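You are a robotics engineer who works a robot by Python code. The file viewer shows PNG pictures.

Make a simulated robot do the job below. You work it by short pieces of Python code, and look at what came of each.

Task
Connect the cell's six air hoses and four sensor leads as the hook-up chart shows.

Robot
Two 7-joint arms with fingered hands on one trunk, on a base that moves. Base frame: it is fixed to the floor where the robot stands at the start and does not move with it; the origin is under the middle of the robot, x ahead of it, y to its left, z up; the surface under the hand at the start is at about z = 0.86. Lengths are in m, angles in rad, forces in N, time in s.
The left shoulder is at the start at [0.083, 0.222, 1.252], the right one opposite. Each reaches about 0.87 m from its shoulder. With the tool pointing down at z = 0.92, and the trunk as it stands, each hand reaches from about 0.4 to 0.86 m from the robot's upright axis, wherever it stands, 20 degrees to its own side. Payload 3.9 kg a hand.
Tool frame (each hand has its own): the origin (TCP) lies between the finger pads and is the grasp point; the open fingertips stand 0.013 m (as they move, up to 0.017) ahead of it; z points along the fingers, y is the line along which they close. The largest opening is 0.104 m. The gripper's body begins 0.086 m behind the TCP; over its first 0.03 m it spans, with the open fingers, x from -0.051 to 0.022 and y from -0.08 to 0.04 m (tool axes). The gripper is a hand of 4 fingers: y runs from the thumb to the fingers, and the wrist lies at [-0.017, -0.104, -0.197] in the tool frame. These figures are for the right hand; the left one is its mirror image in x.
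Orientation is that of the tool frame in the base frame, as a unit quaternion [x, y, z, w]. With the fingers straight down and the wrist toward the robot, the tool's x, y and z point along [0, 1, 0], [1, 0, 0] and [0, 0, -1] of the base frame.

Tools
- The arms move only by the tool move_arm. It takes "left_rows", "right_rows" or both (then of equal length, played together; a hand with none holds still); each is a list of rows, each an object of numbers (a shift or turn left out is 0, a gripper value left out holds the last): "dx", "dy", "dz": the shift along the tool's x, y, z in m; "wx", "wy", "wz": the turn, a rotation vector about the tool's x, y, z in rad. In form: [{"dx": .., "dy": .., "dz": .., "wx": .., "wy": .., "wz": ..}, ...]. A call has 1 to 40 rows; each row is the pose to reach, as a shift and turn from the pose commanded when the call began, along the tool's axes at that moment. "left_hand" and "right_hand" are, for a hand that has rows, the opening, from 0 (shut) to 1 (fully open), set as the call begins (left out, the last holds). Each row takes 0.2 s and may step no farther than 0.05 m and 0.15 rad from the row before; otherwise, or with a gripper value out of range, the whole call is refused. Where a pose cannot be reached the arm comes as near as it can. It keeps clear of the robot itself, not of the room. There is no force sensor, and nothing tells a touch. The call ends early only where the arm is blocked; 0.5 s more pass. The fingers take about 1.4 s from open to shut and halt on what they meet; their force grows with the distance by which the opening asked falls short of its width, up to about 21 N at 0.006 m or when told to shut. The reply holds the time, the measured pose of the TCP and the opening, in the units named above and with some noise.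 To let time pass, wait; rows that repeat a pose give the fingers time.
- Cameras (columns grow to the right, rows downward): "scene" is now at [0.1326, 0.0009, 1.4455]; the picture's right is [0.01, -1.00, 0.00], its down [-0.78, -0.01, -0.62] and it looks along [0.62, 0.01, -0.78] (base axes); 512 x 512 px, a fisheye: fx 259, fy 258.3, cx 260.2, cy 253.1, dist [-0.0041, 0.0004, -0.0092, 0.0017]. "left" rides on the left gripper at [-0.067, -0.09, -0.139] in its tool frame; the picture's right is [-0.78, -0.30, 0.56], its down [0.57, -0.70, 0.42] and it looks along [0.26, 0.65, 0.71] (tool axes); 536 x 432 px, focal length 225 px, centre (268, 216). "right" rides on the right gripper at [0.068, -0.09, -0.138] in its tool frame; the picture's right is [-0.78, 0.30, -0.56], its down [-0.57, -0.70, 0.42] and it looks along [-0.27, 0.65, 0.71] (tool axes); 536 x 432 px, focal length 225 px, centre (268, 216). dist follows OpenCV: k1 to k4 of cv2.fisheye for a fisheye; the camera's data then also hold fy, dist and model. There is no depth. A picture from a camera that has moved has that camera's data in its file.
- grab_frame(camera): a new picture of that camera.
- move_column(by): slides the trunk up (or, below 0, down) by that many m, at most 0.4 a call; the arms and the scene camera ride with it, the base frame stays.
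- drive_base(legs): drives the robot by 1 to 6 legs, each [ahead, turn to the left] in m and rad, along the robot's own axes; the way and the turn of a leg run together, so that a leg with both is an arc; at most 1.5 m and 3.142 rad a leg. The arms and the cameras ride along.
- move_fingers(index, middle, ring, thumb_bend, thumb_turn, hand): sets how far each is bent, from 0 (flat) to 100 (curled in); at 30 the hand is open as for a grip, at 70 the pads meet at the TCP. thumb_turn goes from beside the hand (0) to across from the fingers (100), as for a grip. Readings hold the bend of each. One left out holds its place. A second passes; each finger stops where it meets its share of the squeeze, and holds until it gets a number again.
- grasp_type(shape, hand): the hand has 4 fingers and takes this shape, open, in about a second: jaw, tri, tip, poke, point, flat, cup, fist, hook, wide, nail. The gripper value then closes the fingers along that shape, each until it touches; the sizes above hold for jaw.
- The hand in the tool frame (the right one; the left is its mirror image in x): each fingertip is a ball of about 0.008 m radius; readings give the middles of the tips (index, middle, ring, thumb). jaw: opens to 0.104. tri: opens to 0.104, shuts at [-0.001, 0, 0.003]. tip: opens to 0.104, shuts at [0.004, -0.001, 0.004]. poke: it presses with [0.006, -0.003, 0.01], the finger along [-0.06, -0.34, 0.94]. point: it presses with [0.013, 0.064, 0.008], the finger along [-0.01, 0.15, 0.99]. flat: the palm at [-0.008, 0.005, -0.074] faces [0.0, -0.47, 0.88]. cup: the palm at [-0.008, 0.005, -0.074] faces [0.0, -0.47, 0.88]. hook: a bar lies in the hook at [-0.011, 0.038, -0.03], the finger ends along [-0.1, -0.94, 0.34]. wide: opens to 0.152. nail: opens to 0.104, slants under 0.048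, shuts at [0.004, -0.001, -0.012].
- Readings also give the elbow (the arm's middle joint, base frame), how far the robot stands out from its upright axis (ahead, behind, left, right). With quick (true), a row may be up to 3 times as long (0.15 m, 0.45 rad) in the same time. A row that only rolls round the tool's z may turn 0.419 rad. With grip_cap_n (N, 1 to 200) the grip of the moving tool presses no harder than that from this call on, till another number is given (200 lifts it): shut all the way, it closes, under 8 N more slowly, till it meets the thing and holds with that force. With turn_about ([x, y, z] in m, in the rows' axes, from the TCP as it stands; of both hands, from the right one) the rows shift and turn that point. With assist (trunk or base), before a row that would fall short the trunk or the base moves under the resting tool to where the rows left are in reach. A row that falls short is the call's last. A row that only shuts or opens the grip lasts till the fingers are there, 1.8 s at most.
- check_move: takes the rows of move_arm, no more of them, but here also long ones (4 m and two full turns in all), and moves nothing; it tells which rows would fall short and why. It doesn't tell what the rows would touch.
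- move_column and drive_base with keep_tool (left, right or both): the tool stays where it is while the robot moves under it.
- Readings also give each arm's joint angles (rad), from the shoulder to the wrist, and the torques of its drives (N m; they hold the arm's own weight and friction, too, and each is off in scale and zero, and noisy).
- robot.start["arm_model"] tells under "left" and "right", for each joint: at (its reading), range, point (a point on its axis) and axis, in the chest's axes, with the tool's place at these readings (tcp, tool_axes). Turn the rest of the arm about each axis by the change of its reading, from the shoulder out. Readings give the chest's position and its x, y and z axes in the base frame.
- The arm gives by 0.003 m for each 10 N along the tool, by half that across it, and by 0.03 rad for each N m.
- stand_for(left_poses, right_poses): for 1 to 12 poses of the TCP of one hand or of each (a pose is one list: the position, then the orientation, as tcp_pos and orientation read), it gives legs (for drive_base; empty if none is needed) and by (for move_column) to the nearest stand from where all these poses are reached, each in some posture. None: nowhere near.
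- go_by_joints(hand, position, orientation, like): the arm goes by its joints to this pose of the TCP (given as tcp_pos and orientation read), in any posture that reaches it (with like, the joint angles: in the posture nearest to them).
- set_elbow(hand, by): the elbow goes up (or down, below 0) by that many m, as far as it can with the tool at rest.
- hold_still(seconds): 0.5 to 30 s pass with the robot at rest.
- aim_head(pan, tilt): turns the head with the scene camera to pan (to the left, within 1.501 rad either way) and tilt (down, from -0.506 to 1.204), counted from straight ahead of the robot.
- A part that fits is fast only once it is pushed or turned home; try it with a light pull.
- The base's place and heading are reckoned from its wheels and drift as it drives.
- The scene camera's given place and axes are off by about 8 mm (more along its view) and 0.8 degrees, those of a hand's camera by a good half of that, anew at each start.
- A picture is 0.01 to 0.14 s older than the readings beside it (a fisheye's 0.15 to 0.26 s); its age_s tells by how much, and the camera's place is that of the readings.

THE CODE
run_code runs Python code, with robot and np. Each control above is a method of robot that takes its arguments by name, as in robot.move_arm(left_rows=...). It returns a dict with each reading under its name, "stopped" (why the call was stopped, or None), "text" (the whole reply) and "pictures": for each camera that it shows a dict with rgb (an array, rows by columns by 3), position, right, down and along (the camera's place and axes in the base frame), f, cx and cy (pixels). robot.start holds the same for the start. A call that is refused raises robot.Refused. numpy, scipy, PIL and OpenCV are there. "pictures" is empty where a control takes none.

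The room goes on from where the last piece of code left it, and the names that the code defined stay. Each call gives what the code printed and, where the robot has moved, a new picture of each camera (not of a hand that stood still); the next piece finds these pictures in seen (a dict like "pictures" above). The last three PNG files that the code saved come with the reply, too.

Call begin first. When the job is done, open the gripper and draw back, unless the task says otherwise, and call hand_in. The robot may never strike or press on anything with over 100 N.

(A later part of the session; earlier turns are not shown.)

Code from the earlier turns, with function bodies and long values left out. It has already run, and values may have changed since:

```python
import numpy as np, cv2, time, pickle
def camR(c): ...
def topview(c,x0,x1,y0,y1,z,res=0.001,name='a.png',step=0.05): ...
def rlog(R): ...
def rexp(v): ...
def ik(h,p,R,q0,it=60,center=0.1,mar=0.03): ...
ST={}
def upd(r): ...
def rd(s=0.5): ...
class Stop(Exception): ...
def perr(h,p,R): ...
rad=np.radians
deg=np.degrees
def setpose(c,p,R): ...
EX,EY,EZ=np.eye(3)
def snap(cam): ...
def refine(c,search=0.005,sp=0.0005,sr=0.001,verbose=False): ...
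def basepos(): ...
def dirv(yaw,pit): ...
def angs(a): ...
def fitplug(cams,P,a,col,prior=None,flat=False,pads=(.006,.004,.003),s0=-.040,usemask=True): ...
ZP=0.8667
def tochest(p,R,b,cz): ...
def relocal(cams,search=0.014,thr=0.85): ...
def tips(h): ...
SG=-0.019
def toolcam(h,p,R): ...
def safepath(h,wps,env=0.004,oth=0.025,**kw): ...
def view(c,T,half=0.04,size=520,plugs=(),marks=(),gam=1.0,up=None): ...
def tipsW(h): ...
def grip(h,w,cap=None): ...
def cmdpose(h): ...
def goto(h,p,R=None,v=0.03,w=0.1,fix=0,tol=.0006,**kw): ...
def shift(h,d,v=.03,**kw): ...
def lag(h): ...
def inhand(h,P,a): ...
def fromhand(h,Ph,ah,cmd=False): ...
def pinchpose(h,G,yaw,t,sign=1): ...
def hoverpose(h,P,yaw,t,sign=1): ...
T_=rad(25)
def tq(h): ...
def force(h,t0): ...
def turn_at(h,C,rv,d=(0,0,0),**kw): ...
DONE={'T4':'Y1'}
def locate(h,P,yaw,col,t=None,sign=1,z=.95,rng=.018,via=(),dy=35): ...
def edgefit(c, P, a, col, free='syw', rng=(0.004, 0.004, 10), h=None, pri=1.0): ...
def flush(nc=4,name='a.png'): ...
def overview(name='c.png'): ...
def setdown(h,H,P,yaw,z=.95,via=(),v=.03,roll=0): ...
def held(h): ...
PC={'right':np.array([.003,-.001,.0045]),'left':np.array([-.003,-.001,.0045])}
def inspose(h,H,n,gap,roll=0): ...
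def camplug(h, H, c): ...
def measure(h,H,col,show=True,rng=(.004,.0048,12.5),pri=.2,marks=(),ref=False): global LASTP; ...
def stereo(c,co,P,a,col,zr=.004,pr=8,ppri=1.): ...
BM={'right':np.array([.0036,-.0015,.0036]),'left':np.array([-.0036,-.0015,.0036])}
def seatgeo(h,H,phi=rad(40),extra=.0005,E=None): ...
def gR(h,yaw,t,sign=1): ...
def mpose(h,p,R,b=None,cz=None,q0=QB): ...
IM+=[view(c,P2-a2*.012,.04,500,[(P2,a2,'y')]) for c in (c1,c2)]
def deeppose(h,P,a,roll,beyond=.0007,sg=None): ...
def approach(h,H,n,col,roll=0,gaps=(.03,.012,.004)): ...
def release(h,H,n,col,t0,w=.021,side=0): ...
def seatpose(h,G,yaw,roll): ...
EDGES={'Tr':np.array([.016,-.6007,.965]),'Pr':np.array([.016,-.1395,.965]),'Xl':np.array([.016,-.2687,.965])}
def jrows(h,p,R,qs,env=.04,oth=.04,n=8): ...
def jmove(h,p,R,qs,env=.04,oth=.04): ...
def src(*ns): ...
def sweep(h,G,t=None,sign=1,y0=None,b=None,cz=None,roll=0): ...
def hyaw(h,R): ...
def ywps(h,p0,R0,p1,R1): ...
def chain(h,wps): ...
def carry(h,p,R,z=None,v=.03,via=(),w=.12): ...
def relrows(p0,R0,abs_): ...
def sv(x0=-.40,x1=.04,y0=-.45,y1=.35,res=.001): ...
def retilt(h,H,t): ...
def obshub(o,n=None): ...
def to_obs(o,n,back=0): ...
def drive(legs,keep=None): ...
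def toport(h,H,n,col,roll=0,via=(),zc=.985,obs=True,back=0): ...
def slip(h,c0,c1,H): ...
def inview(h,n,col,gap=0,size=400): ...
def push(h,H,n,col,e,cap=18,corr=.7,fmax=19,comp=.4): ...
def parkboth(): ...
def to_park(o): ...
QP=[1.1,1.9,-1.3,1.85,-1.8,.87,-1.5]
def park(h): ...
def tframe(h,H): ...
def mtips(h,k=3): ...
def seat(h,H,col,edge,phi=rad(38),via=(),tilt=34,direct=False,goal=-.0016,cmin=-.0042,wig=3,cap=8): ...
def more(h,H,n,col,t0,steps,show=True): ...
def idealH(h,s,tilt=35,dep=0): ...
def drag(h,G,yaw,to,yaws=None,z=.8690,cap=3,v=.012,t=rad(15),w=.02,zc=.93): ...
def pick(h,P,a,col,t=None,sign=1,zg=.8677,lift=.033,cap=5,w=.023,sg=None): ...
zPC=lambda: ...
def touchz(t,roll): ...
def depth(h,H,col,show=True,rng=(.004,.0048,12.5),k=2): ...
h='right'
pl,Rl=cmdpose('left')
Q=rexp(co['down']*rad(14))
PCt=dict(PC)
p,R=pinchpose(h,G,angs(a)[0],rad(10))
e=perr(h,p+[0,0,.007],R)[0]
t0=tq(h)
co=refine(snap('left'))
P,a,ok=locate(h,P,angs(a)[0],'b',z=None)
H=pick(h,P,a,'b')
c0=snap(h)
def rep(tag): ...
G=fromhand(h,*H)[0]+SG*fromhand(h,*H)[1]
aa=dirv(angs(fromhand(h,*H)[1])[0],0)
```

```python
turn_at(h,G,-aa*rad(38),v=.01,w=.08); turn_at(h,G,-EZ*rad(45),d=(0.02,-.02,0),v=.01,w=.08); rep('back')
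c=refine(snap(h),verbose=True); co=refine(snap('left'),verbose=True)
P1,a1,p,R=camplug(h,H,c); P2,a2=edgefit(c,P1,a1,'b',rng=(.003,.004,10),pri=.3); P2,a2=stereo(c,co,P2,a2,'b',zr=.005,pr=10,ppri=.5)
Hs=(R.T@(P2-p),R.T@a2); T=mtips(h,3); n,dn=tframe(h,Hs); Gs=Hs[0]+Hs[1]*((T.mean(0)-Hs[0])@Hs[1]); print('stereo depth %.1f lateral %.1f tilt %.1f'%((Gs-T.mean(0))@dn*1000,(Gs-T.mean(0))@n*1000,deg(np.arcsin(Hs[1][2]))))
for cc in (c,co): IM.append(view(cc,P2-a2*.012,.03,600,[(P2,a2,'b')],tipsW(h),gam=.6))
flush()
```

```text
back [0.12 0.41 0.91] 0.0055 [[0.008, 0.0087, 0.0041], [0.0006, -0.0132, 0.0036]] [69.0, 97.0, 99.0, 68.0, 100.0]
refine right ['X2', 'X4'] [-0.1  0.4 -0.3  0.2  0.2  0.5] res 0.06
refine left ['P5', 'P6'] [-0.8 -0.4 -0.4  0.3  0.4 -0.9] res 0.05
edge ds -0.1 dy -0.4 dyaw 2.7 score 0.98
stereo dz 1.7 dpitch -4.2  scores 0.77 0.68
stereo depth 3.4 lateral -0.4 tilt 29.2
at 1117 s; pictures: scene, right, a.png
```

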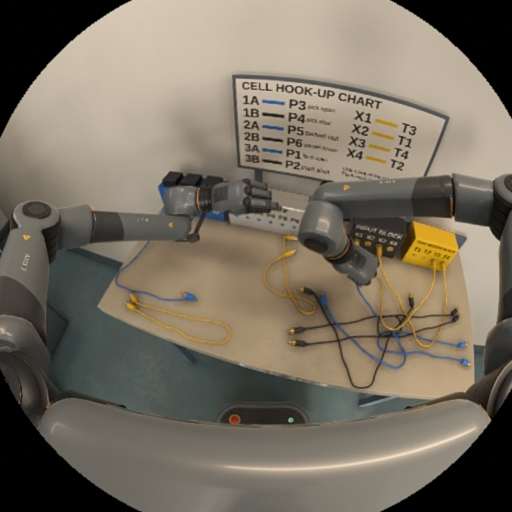

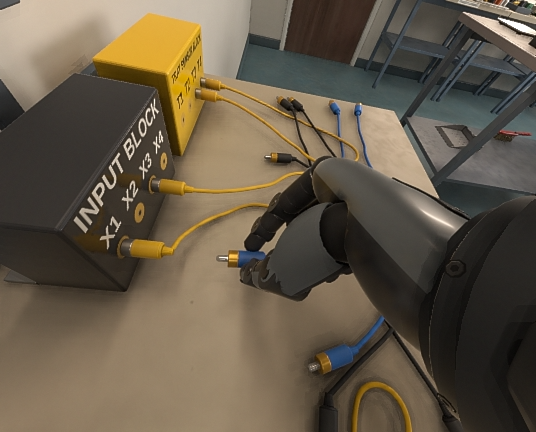

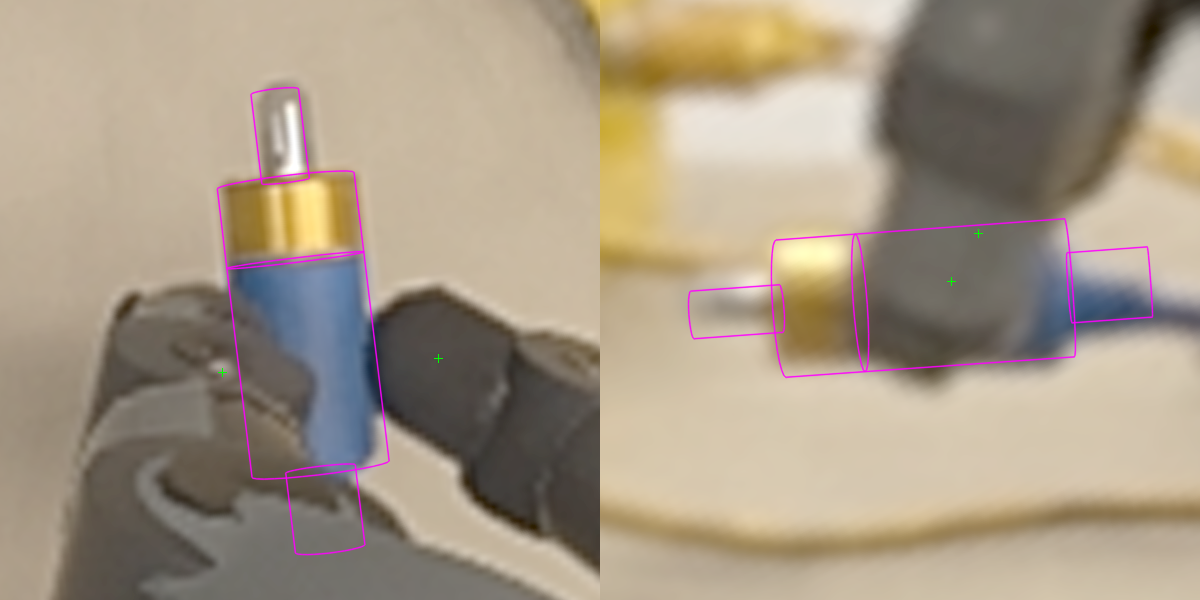

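```python
setdown(h,H,[-.10,-.30],rad(10),z=None); carry('right',*pinchpose('right',[-.2,-.55,1.05],rad(30),T_),z=1.0); to_park('left')
h='left'; P,a,ok=locate(h,[-.057,-.129],rad(-42),'y',z=.97); c=refine(snap(h)); IM.append(np.array(topview(c,-.26,.02,-.3,0,.864,.0005,None,.02))); flush()
```

```text
held True
sim right: env 0.089 other 0.117 jmar 0.03 err 0.0684 [ 1.32  2.54 -1.51  2.48 -1.97  1.13 -0.99]
right hand would fall short: row 3 (row 3: joint 2, 4 at its end (1 is at the shoulder); short by 0.073 m and 0.122 rad; another posture of the arm reaches the last pose; with assist the robot looks for a place from which the rows are in reach)
Traceback (most recent call last):
  File "code171", line 1, in <module>
    setdown(h,H,[-.10,-.30],rad(10),z=None); carry('right',*pinchpose('right',[-.2,-.55,1.05],rad(30),T_),z=1.0); to_park('left')
                                             ~~~~~^^^^^^^^^^^^^^^^^^^^^^^^^^^^^^^^^^^^^^^^^^^^^^^^^^^^^^^^^^^^^^
  File "code108", line 23, in carry
    return safepath(h,chain(h,wps),v=v,w=w)
  File "code30", line 11, in safepath
    simpath(h,wps); print(t); raise Stop('path refused')
                              ^^^^^^^^^^^^^^^^^^^^^^^^^^
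Stop: path refused
at 1122 s; pictures: scene, right
```

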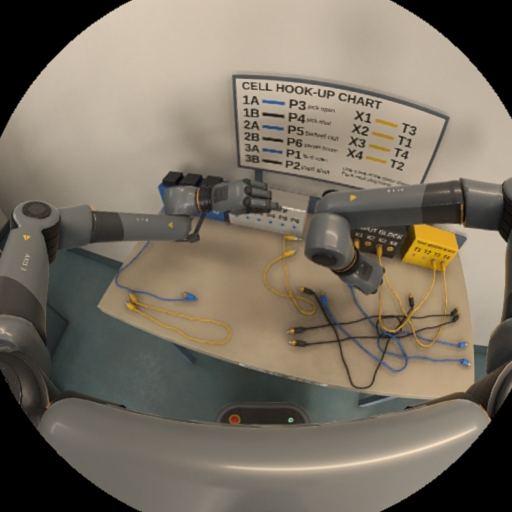

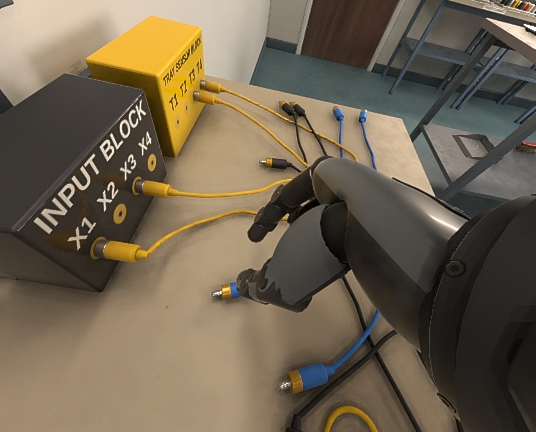

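```python
def park(h):
    b=basepos(); s=1 if h=='left' else -1; best=None
    for be in (30,36,42,48,54):
        for r in (.56,.62,.68,.73):
            th=b[2]+s*rad(be); G=np.array([b[0]+r*np.cos(th),b[1]+r*np.sin(th),1.07])
            if G[0]>-.08: continue
            for yw in (0,-20,-40):
                p,R=pinchpose(h,G,b[2]+s*rad(yw),T_); q,e,m=ik(h,*tochest(p,R,b,ST['chest position'][2]),QP,it=30,center=.03)
                sc=min(m,.35)+be*.002
                if e<1e-3 and (best is None or sc>best[0]): best=(sc,p,R,be,r,yw,m)
    return best[1:3]
carry('right',*park('right'),z=1.0); to_park('left')
h='left'; P,a,ok=locate(h,[-.057,-.129],rad(-42),'y',z=.97); c=refine(snap(h)); IM.append(np.array(topview(c,-.26,.02,-.3,0,.864,.0005,None,.02))); flush()
```

```text
located [-0.0562 -0.1302] yaw -43.2 coarse 0.077 fit 0.200 moved 1.1 mm
at 1140 s; pictures: scene, right, left, a.png
```

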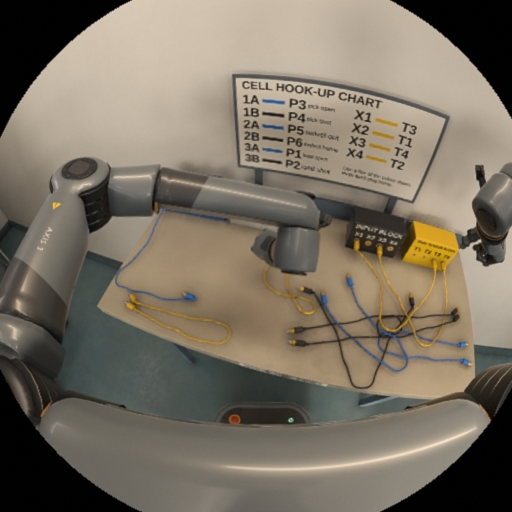

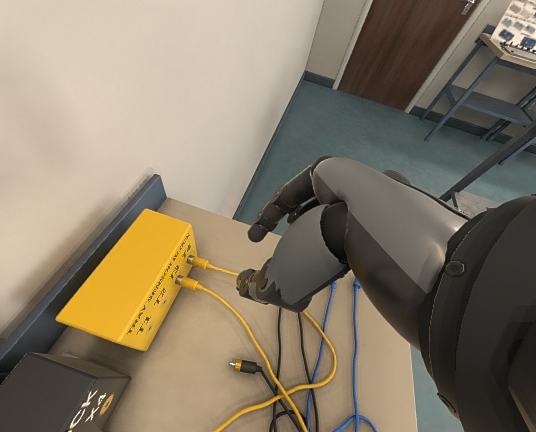

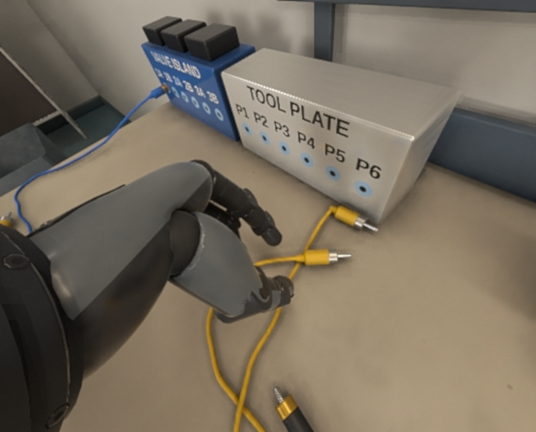

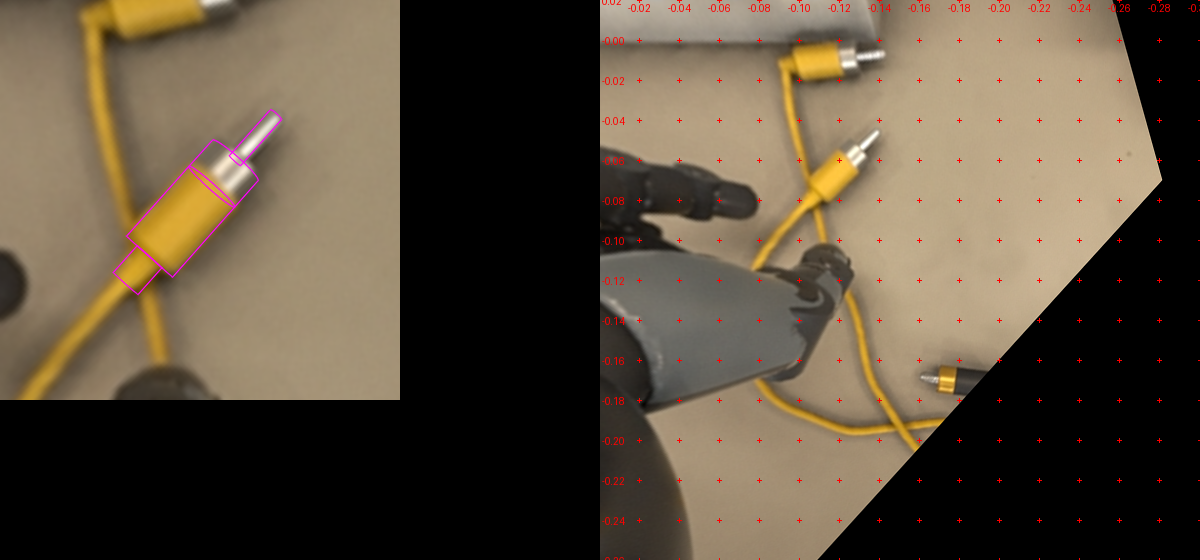

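```python
H=pick(h,P,a,'y',zg=.869,sg=-.013,w=.02,lift=.012); print(held(h))
setdown(h,H,[-.065,-.195],rad(5),z=None,v=.012)
drag(h,[-.062,-.1025],rad(8),[[-.10,-.085],[-.15,-.04]],[rad(-10),rad(-35)],w=.016)
carry(h,*park(h),z=1.0); flush(); overview()
```

```text
down [-0.3 -1.4 -1.3] [ 0.8 -0.7 -4.1] closed 0.0107 0.0252 [-0.1 -0.5 -0.6] [ 0.9  1.4 -5.3] up 0.0088 0.026
off by height 4.0 edge ds 0.5 dy 1.2 dyaw -6.4 score 0.54
depth 7.3  s -13.6 tips 26.0 w 8.8
True
sim left: env 0.031 other 0.101 jmar 0.12 err 0.0001 [ 1.61 -0.29 -1.7   0.53 -1.79  1.75 -0.06]
left hand would fall short: row 2 (row 2: the arm would meet the robot's body; short by 0.003 m and 0.035 rad; another posture of the arm reaches the last pose; with assist the robot looks for a place from which the rows are in reach)
Traceback (most recent call last):
  File "code173", line 2, in <module>
    setdown(h,H,[-.065,-.195],rad(5),z=None,v=.012)
    ~~~~~~~^^^^^^^^^^^^^^^^^^^^^^^^^^^^^^^^^^^^^^^^
  File "code55", line 4, in setdown
    carry(h,p+[0,0,.012],R,z=z,via=via,v=v); goto(h,p,R,v=.005); print('held',held(h)); grip(h,.026); shift(h,[0,0,.04],v=.015)
    ~~~~~^^^^^^^^^^^^^^^^^^^^^^^^^^^^^^^^^^
  File "code108", line 23, in carry
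    return safepath(h,chain(h,wps),v=v,w=w)
  File "code30", line 11, in safepath
    simpath(h,wps); print(t); raise Stop('path refused')
                              ^^^^^^^^^^^^^^^^^^^^^^^^^^
Stop: path refused
at 1147 s; pictures: scene, left
```

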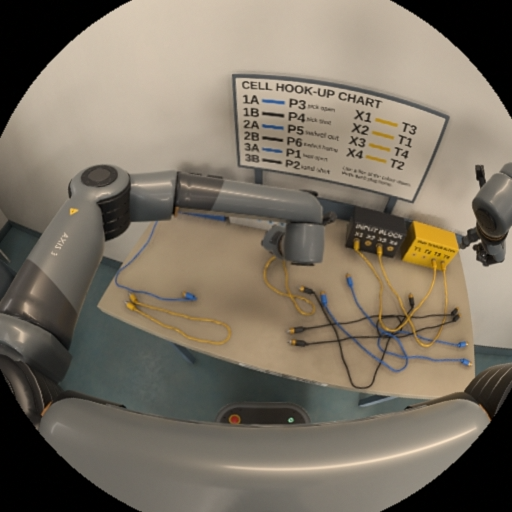

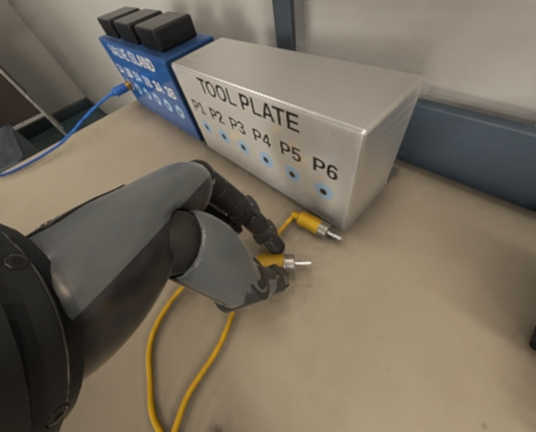

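```python
drive([[0,float(rad(-12))]],'left'); relocal([snap('left'),snap('right')]); print(held(h))
setdown(h,H,[-.065,-.19],rad(5),z=None,v=.012)
c=refine(snap(h)); IM.append(np.array(topview(c,-.2,.02,-.26,0,.864,.0005,None,.02)))
flush()
```

```text
drive None [-0.626 -0.206  0.072]
[['P1', 'P2', 'P3', 'P4', 'P5', 'P6'], ['T2']] [-0.1  0.4  3.1] cost 2.0
[['P1', 'P2', 'P3', 'P4', 'P5', 'P6'], ['T2']] [-0.  0.  0.] cost 2.0
True
held True
at 1156 s; pictures: scene, right, left, a.png
```

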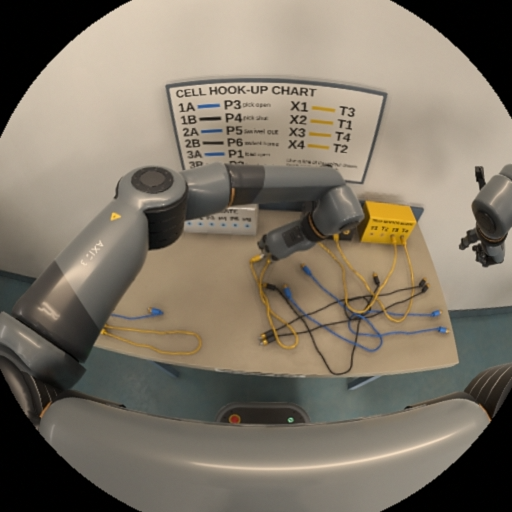

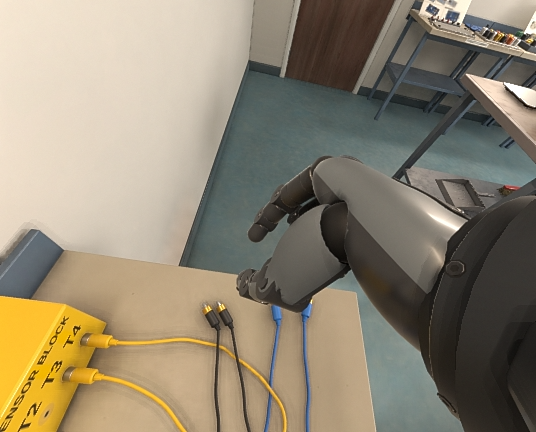

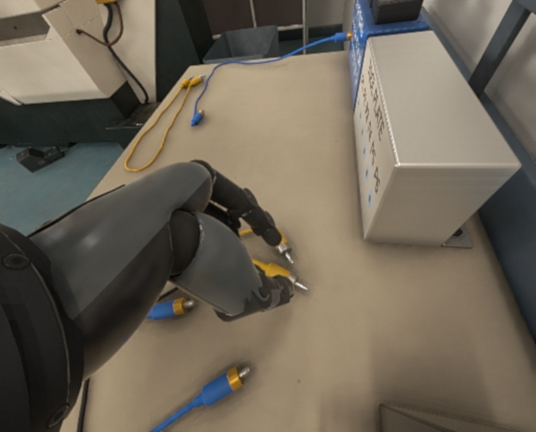

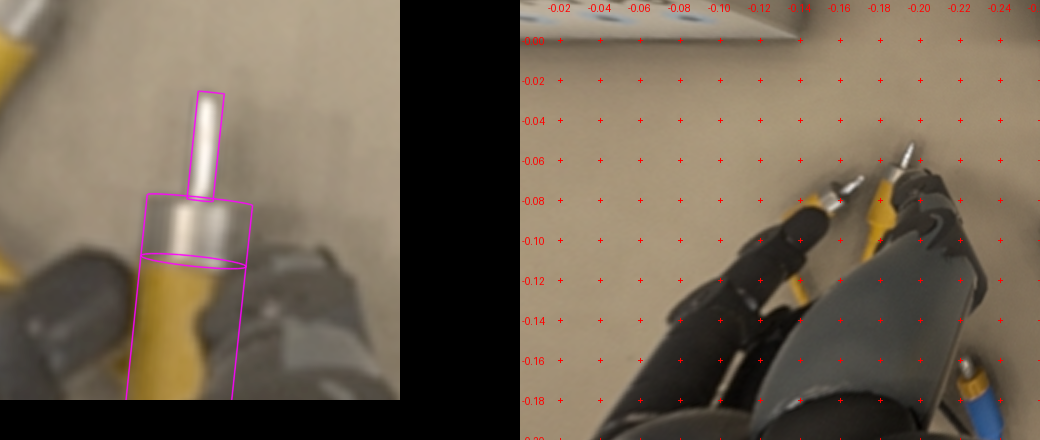

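```python
carry(h,*park(h),z=1.0); overview()
h='right'; carry(h,*hoverpose(h,np.array([-.063,-.19,ZP]),rad(-10),T_),z=1.0); rd(); c=refine(snap(h)); topview(c,-.16,0,-.28,-.1,.866,.00025,'a.png',.02); print(sweep('right',[-.08,-.185]))
```

```text
-40:0.17 -20:0.29 0:0.41 20:0.52 40:0.65 60:0.62 80:0.52 100:0.50 120:0.72 140:0.05
at 1167 s; pictures: scene, right, left, c.png, a.png
```

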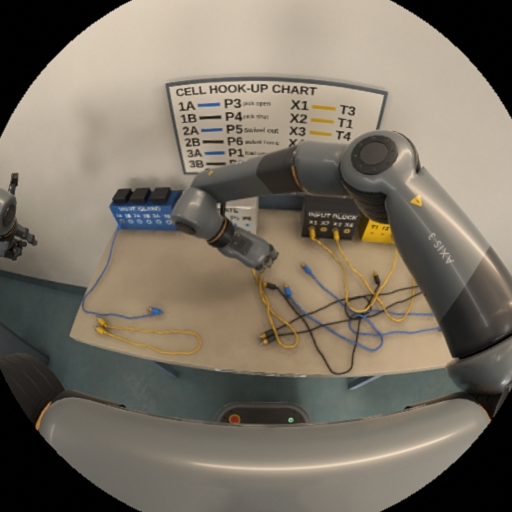

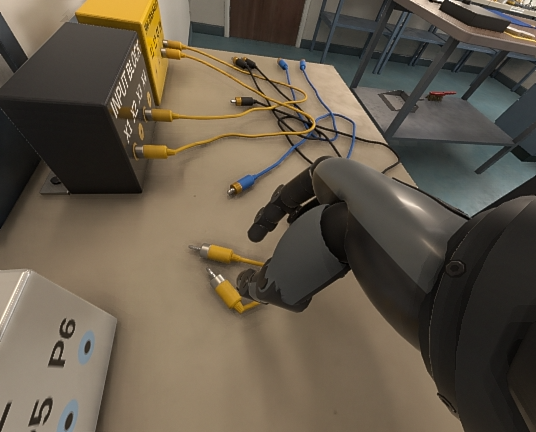

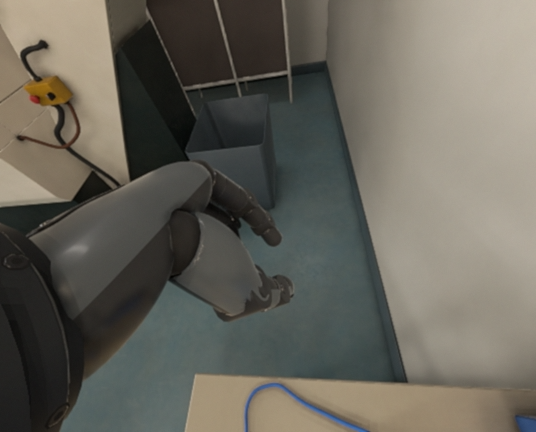

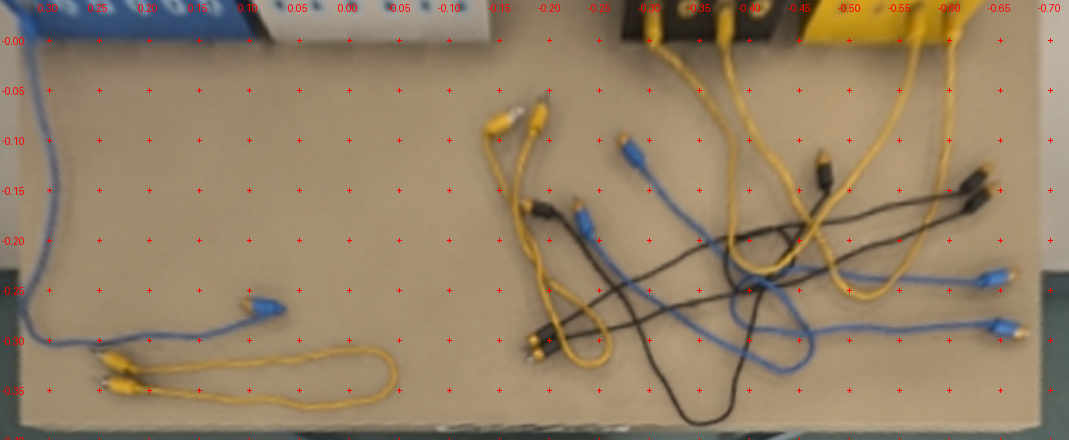

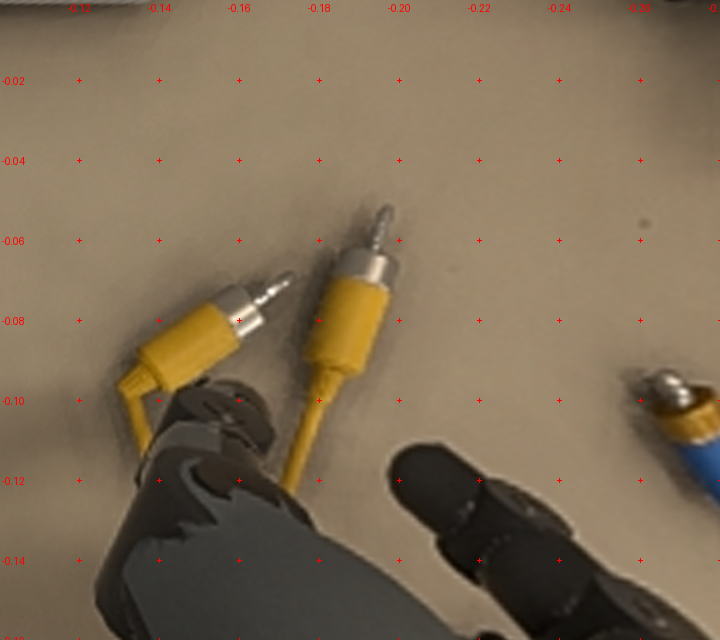

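```python
def pick(h,P,a,col,t=None,sign=1,zg=.8682,lift=.033,cap=5,w=.023,sg=-.021,side=0):
    t=T_ if t is None else t
    yaw=angs(a)[0]; G=P+sg*a; G[2]=zg; so=np.cross(EZ,dirv(yaw,0))*side
    p,R=pinchpose(h,G,yaw,t,sign)
    if w: grip(h,w)
    safepath(h,[(p+so+[0,0,.025],R)]); goto(h,p+so+[0,0,.014 if side else .007],R,v=.008); e=perr(h,p+so,R)[0]; t0=tq(h); e[2]=0
    if side: goto(h,p+so+.7*e+[0,0,.002],R,v=.003)
    goto(h,p+0.7*e,R,v=.0025); print('down',(perr(h,p,R)[0]*1000).round(1),force(h,t0),end=' ')
    grip(h,0,cap=cap); print('closed',ST[h+'_gripper_width'],tipd(h),end=' ')
    H=inhand(h,P,a)
    shift(h,[0,0,.004],v=.001); shift(h,[0,0,lift-.004],v=.008); print('up',ST[h+'_gripper_width'],tipd(h))
    if sign>0:
        H=measure(h,H,col); print('off by height %.1f'%((H[0]+H[1]*((BM[h]-H[0])@H[1])-BM[h])@tframe(h,H)[1]*1000))
    else: c=snap(h); P1,a1=fromhand(h,*H); IM.append(view(c,P1,.05,400,[(P1,a1,col)],gam=.75))
    return H
def tipd(h): return round(float(np.linalg.norm(np.subtract(*tips(h))))*1000,1)
P,a,e=fitplug([c],np.array([-.063,-.193,ZP]),dirv(rad(-16),0),'y',flat=True,pads=(.003,.002)); IM.append(view(c,P-a*.012,.045,400,[(P,a,'y')])); print(P,deg(angs(a)))
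H=pick(h,P,a,'y',w=.02,side=-.002,sg=-.022); flush()
```

```text
[-0.0643 -0.1924  0.8667] [-20.9046  -0.0124]
down [ 1.1 -0.8 -1.3] [-0.4  0.5 -2.6] closed 0.0094 25.5 up 0.0062 25.0
edge ds 0.3 dy 1.4 dyaw 2.2 score 0.74
off by height 4.5
at 1176 s; pictures: scene, right, a.png
```

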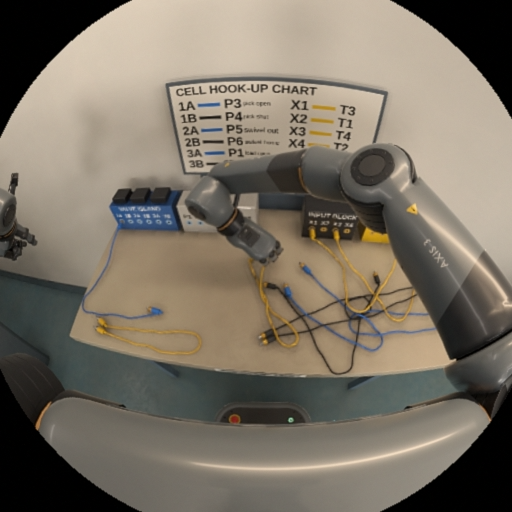

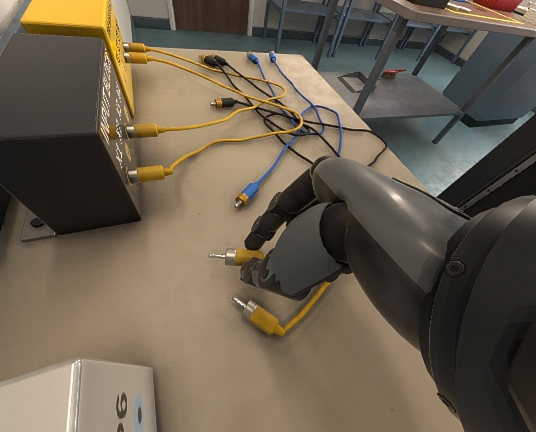

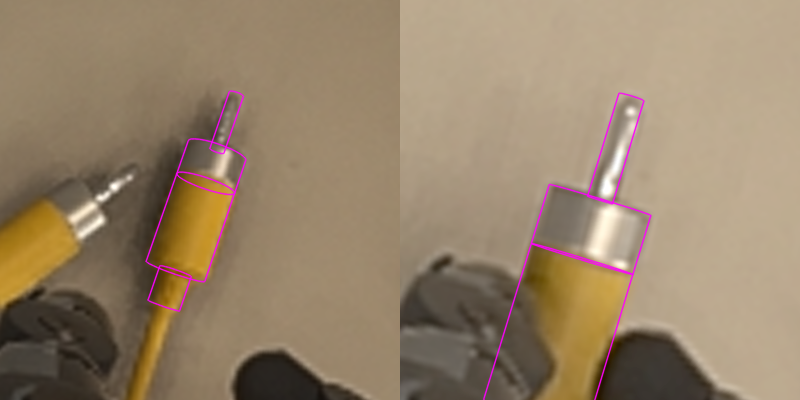

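```python
def stages(h,H,col,wps,v=.012,w=.06,show=True):
    c0=snap(h)
    for p,R in wps:
        safepath(h,chain(h,[(p,R)]),v=v,w=w); c=snap(h)
        print(' at',np.round(p,3),'tips',tipd(h),ST[h+'_gripper_width'],(np.array(slip(h,c0,c,H))*[1000,1000,1]).round(2))
        if show: tc=dict(toolcam(h,np.zeros(3),np.eye(3)),rgb=c['rgb']); IM.append(view(tc,H[0]-H[1]*.012,.03,320,[(H[0],H[1],col)],up=H[1],gam=.75))
        if not held(h): raise Stop('lost')
p,R,d,off,_=seatgeo(h,retilt(h,H,rad(34)),rad(38),0,EDGES['Pr']); R0=inspose(h,H,'X1',0)[1]; Rm=R0@rexp(.5*rlog(R0.T@R))
try: stages(h,H,'y',[(np.r_[-.07,-.18,.94],R0),(np.r_[-.03,-.175,.985],R0),(np.r_[p[0],-.168,.99],R0),(np.r_[p[0],-.165,.99],Rm),(p+d*.022,R)])
finally: flush(5)
```

```text
at [-0.07 -0.18  0.94] tips 25.0 0.0062 [ 0.   -0.17  0.91]
 at [-0.03  -0.175  0.985] tips 25.0 0.0062 [-0.03 -0.19  0.91]
 at [ 0.011 -0.168  0.99 ] tips 25.0 0.0062 [-0.02 -0.23  0.91]
 at [ 0.011 -0.165  0.99 ] tips 25.0 0.0062 [-0.03  0.74  0.89]
 at [ 0.011 -0.157  0.989] tips 25.0 0.0062 [0.03 2.15 0.85]
at 1184 s; pictures: scene, right, a.png
```

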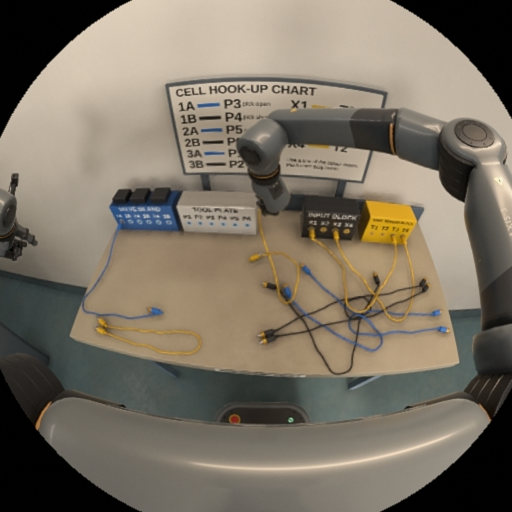

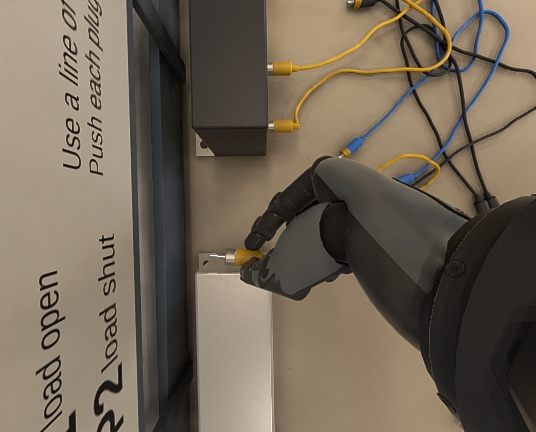

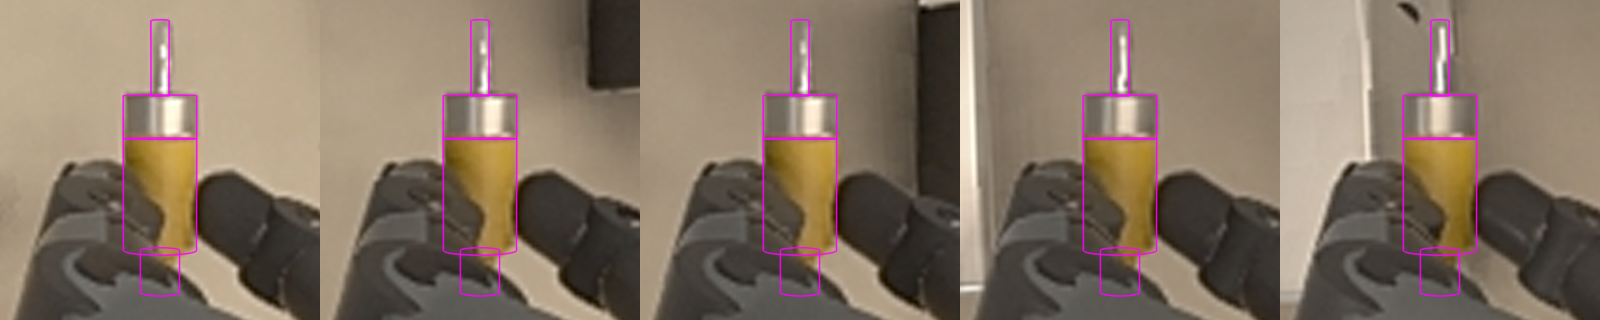

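```python
def depth(h,H,col,show=True,rng=(.004,.0048,12.5),k=1,dep=0.0):
    # plug in the hand from the own camera; its depth in the pinch is taken as dep
    c=snap(h); tc=dict(toolcam(h,np.zeros(3),np.eye(3)),rgb=c['rgb'],cam=h)
    n,dn=tframe(h,H); Q=np.array([H[1],np.cross(-dn,H[1]),-dn]); cc=setpose(tc,Q@tc['position'],Q@camR(tc))
    P,a=edgefit(cc,Q@H[0],EX,col,rng=rng,pri=.2); P,a=Q.T@P,Q.T@a
    G=P+a*((BM[h]-P)@a); v=G-tc['position']; v-=a*(v@a); v/=np.linalg.norm(v)
    n2,dn2=tframe(h,(P,a)); k_=((BM[h]+dn2*dep-G)@dn2)/(v@dn2); P=P+v*k_; G=G+v*k_
    print('side %.1f  s %.1f tips %.1f w %.1f'%((G-BM[h])@n2*1000,(G-P)@a*1000,tipd(h),ST[h+'_gripper_width']*1000))
    if show: IM.append(view(cc,Q@P,.026,400,[(Q@P,Q@a,col)],gam=.75))
    return (P,a),dep
H,off=seat(h,H,'y','Pr',direct=True,goal=-.0011)
p0,R0=cmdpose(h)
H=toport(h,H,'T2','y',roll=rad(-10),via=[(np.r_[-.12,-.3,1.0],inspose(h,H,'T2',0)[1])],zc=1.0); flush()
```

```text
off 4.4
  cmd 0.5 at 3.5 unl 5.3 lat [-0.1  1.1  0.8] F [ 0.1  4.2 -4.3] slip -1.1 0.1 (0.93) 0.005
  cmd -0.7 at 3.5 unl 5.6 lat [-1.   0.9  0.7] F [-0.3  5.7 -4.8] slip -1.0 0.0 (0.93) 0.0056
  cmd -1.9 at 1.8 unl 3.6 lat [-0.5  1.   0.8] F [-0.6  5.7 -3. ] slip -1.0 -0.4 (0.92) 0.0064
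  cmd -2.7 at -1.0 unl 0.4 lat [-0.4  1.1  0.9] F [-0.4  5.5 -1.7] slip -1.3 -1.4 (0.93) 0.0064
  cmd -3.5 at -1.7 unl -0.4 lat [ 0.9 -1.1 -0.9] F [-0.1  3.7 -2.7] slip -1.1 -1.8 (0.93) 0.0079
  cmd -4.2 at -3.0 unl -2.1 lat [-0.3  0.   0. ] F [-0.9  2.7 -1.4] slip -1.2 -2.3 (0.92) 0.0079
edge ds -0.5 dy 0.2 dyaw -8.7 score 0.61
side 0.2  s -21.5 tips 26.4 w 6.0
posture differs [ 0.25  1.53 -0.7   1.86  0.47  1.15  0.39] [1.414, 1.682, -2.072, 1.93, 0.782, 1.339, 0.11]
ref 2 None [-0.4 -0.1  0.2 -0.2  0.2 -0.2] | edge ds 0.3 dy 0.4 dyaw 6.7 score 0.74
stereo dz 2.1 dpitch -6.0  scores 0.54 0.73
   tip-port mm [-49.7   4.2   0.8] angles [ 3. -6.] lag [-1.3  0.7 -1.1]
(array([ 0.0211, -0.0083,  0.0134]), array([ 0.7423, -0.2295,  0.6296])) depth off -4.1 tilt 39
at 1218 s; pictures: scene, right, left, a.png
```

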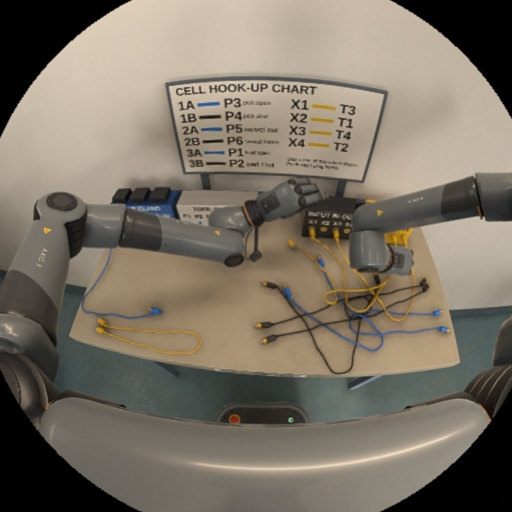

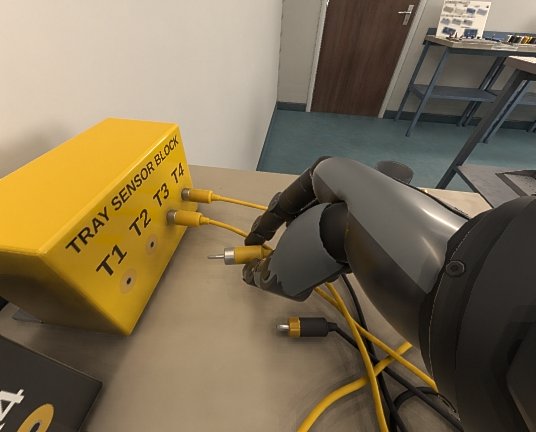

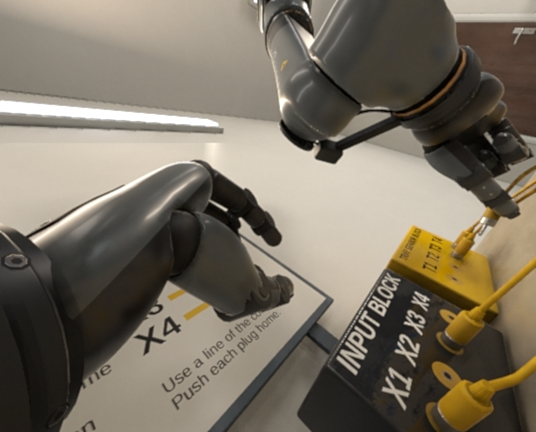

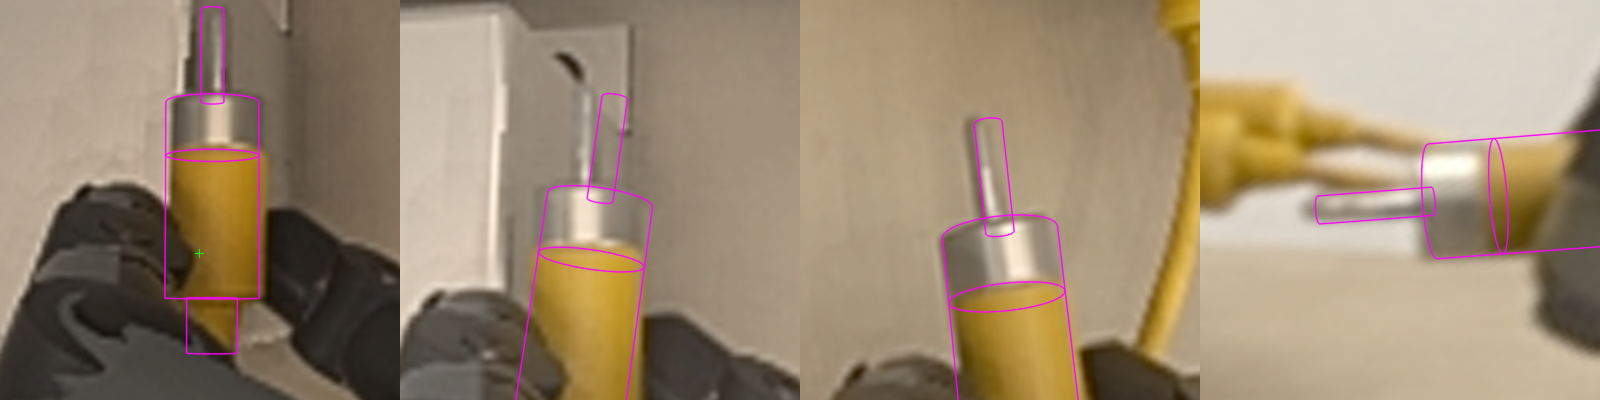

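```python
H,e=approach(h,H,'T2','y',roll=rad(-10)); print(H,tipd(h)); flush()
```

```text
ref 2 0.85 [-0.9 -1.1  0.2 -0.5  0.2 -0.9] | edge ds 0.0 dy -1.0 dyaw 6.4 score 0.72
stereo dz -0.1 dpitch 0.3  scores 0.51 0.87
   tip-port mm [-29.7   2.5   0.1] angles [6.6 0.1] lag [-1.6 -0.7 -0.1]
ref 1 0.81 [-0.8 -0.5  0.1 -0.3  0.3 -0.5] | edge ds -0.1 dy 0.6 dyaw -3.5 score 0.73
stereo dz -0.8 dpitch 0.8  scores 0.51 0.68
   tip-port mm [-11.4  -2.8  -0.9] angles [-3.3  0.7] lag [-2.   0.8  0.6]
ref 1 0.75 [-1.2 -1.1  0.5 -0.7  0.4 -0.8] | edge ds 0.2 dy -0.1 dyaw 0.3 score 0.72
stereo dz -0.9 dpitch 1.3  scores 0.51 0.54
   tip-port mm [-4.4  1.6  0.3] angles [0.2 1.7] lag [-1.1 -1.8  0.2]
(array([ 0.0208, -0.0086,  0.0137]), array([ 0.7356, -0.3097,  0.6024])) 27.0
at 1221 s; pictures: scene, right, a.png
```

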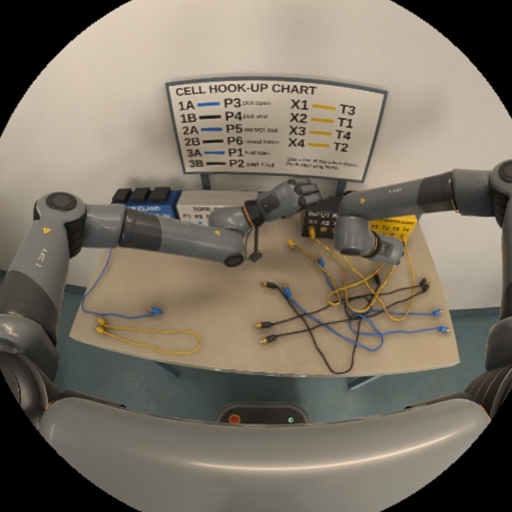

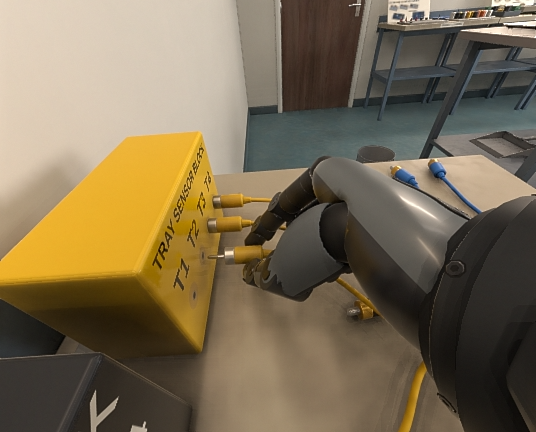

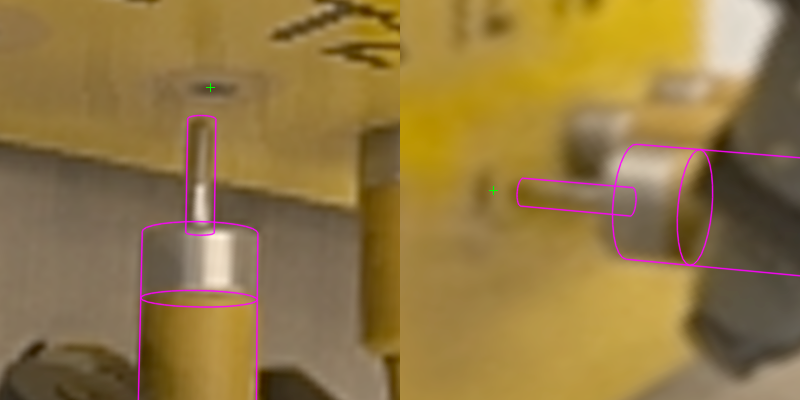

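```python
g,t0=push(h,H,'T2','y',e,corr=.7); flush()
```

```text
gap 15.1 slip 0.0 0.0 (1.00) lag [ 0.5 -1.5 -0.2] F [-0.2 -0.5  1. ]
 gap 11.9 slip 0.2 0.3 (0.99) lag [ 0.2 -0.5 -1. ] F [ 1.4 -0.1  0.3]
 gap 10.4 slip 0.9 0.5 (0.99) lag [ 1.  -0.8  0.1] F [ 3.2  0.6 -0.1]
 gap 9.5 slip 1.7 0.3 (0.99) lag [ 2.3  1.4 -0.5] F [ 3.6  1.9 -0.4]
 gap 7.7 slip 2.0 -0.1 (0.99) lag [ 3.1  0.8 -0. ] F [5.6 2.8 0.3]
 gap 6.3 slip 2.3 0.1 (0.99) lag [4.4 1.5 0.5] F [ 9.7  1.6 -0.6]
 gap 4.9 slip 2.5 -0.2 (0.99) lag [ 5.9  1.4 -0.2] F [12.6  1.7  0.1]
 gap 1.0 slip 2.4 -0.2 (0.98) lag [ 5.1  0.3 -0.2] F [11.4  1.4 -0.9]
 gap 0.9 slip 2.5 -0.4 (0.98) lag [ 7.4  0.2 -0.1] F [15.4  0.   0. ]
at 1230 s; pictures: scene, right, a.png
```

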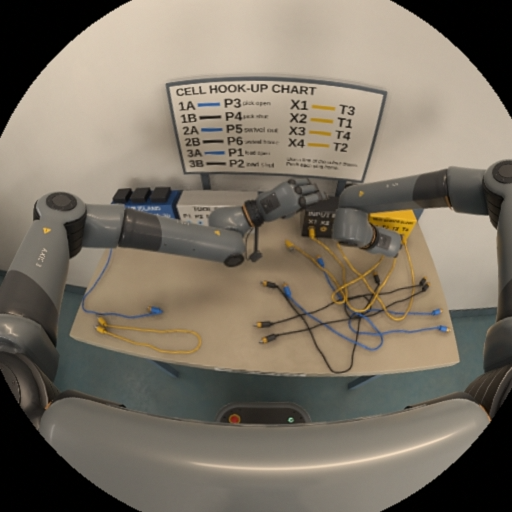

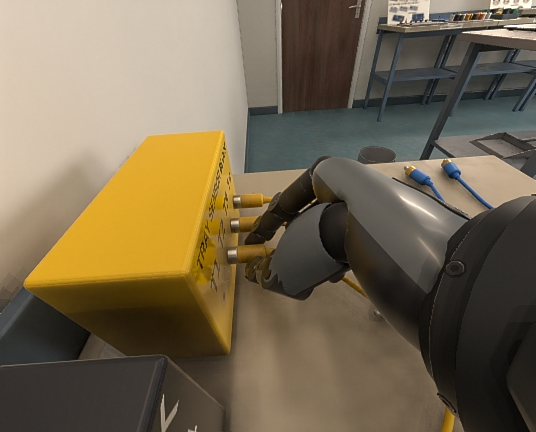

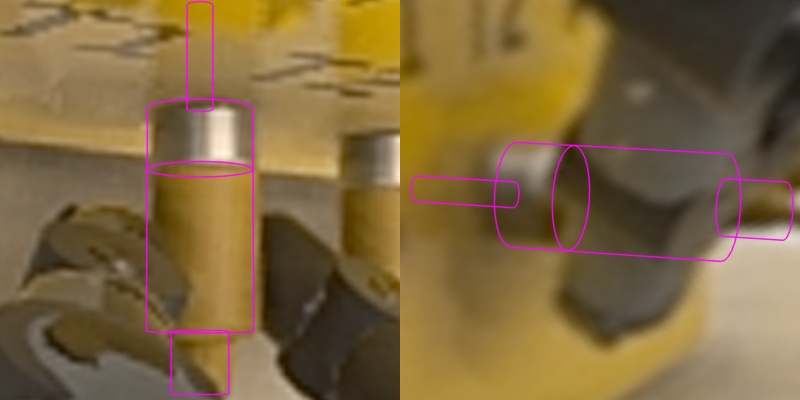

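```python
release(h,H,'T2','y',t0,w=.019); DONE['T2']='Y3'
def obsback(o,d=.2):
    p,R=cmdpose(o); s=1 if o=='left' else -1; safepath(o,[(p+[-.04,s*.03,.05],R),(p+[-.07,s*d,.09],R)],env=.02)
obsback('left',.22); carry(h,*park(h),z=1.0); flush(); overview()
```

```text
pull F [-1.5 -0.4  0.4] from [2.9 0.6 0.6] moved -0.6
edge ds -0.1 dy 0.7 dyaw -2.2 score 0.34
T2 collar gap mm 0.1
at 1242 s; pictures: scene, right, left, a.png, c.png
```

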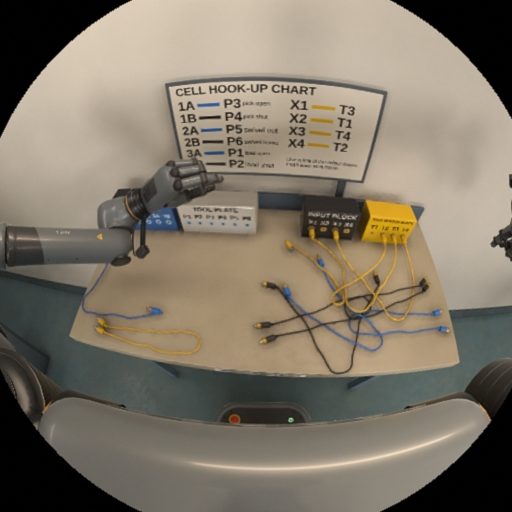

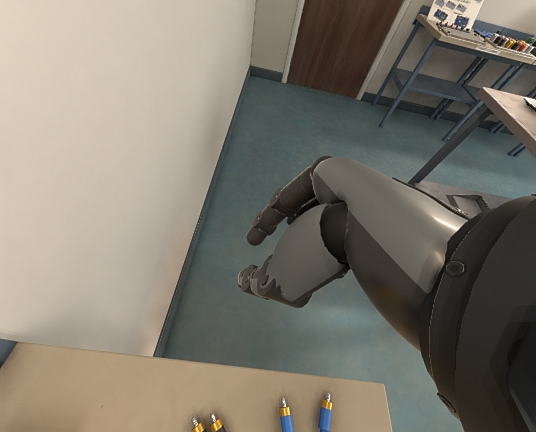

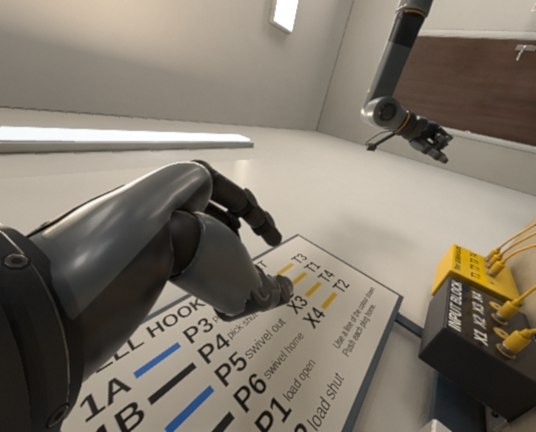

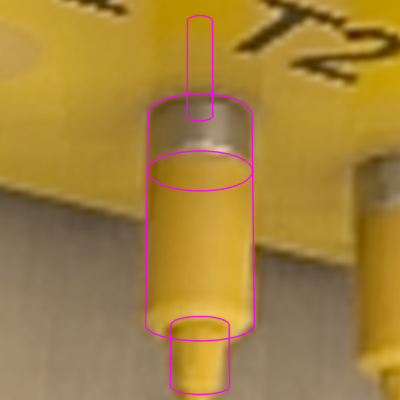

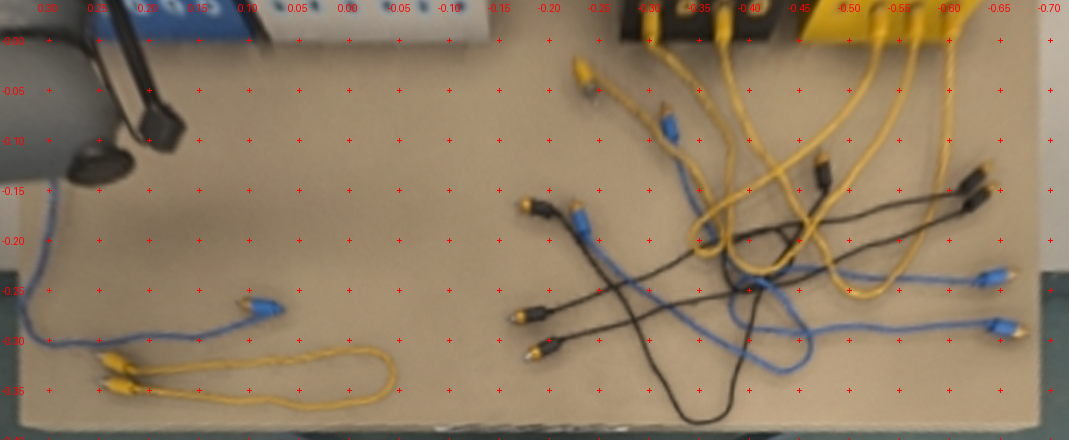

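```python
carry(h,*hoverpose(h,np.array([-.09,-.235,.90]),rad(40),T_),z=1.0); rd(); c=refine(snap(h)); topview(c,-.14,0.02,-.34,-.16,.866,.00025,'a.png',.02)
```

```text
at 1247 s; pictures: scene, right, a.png
```

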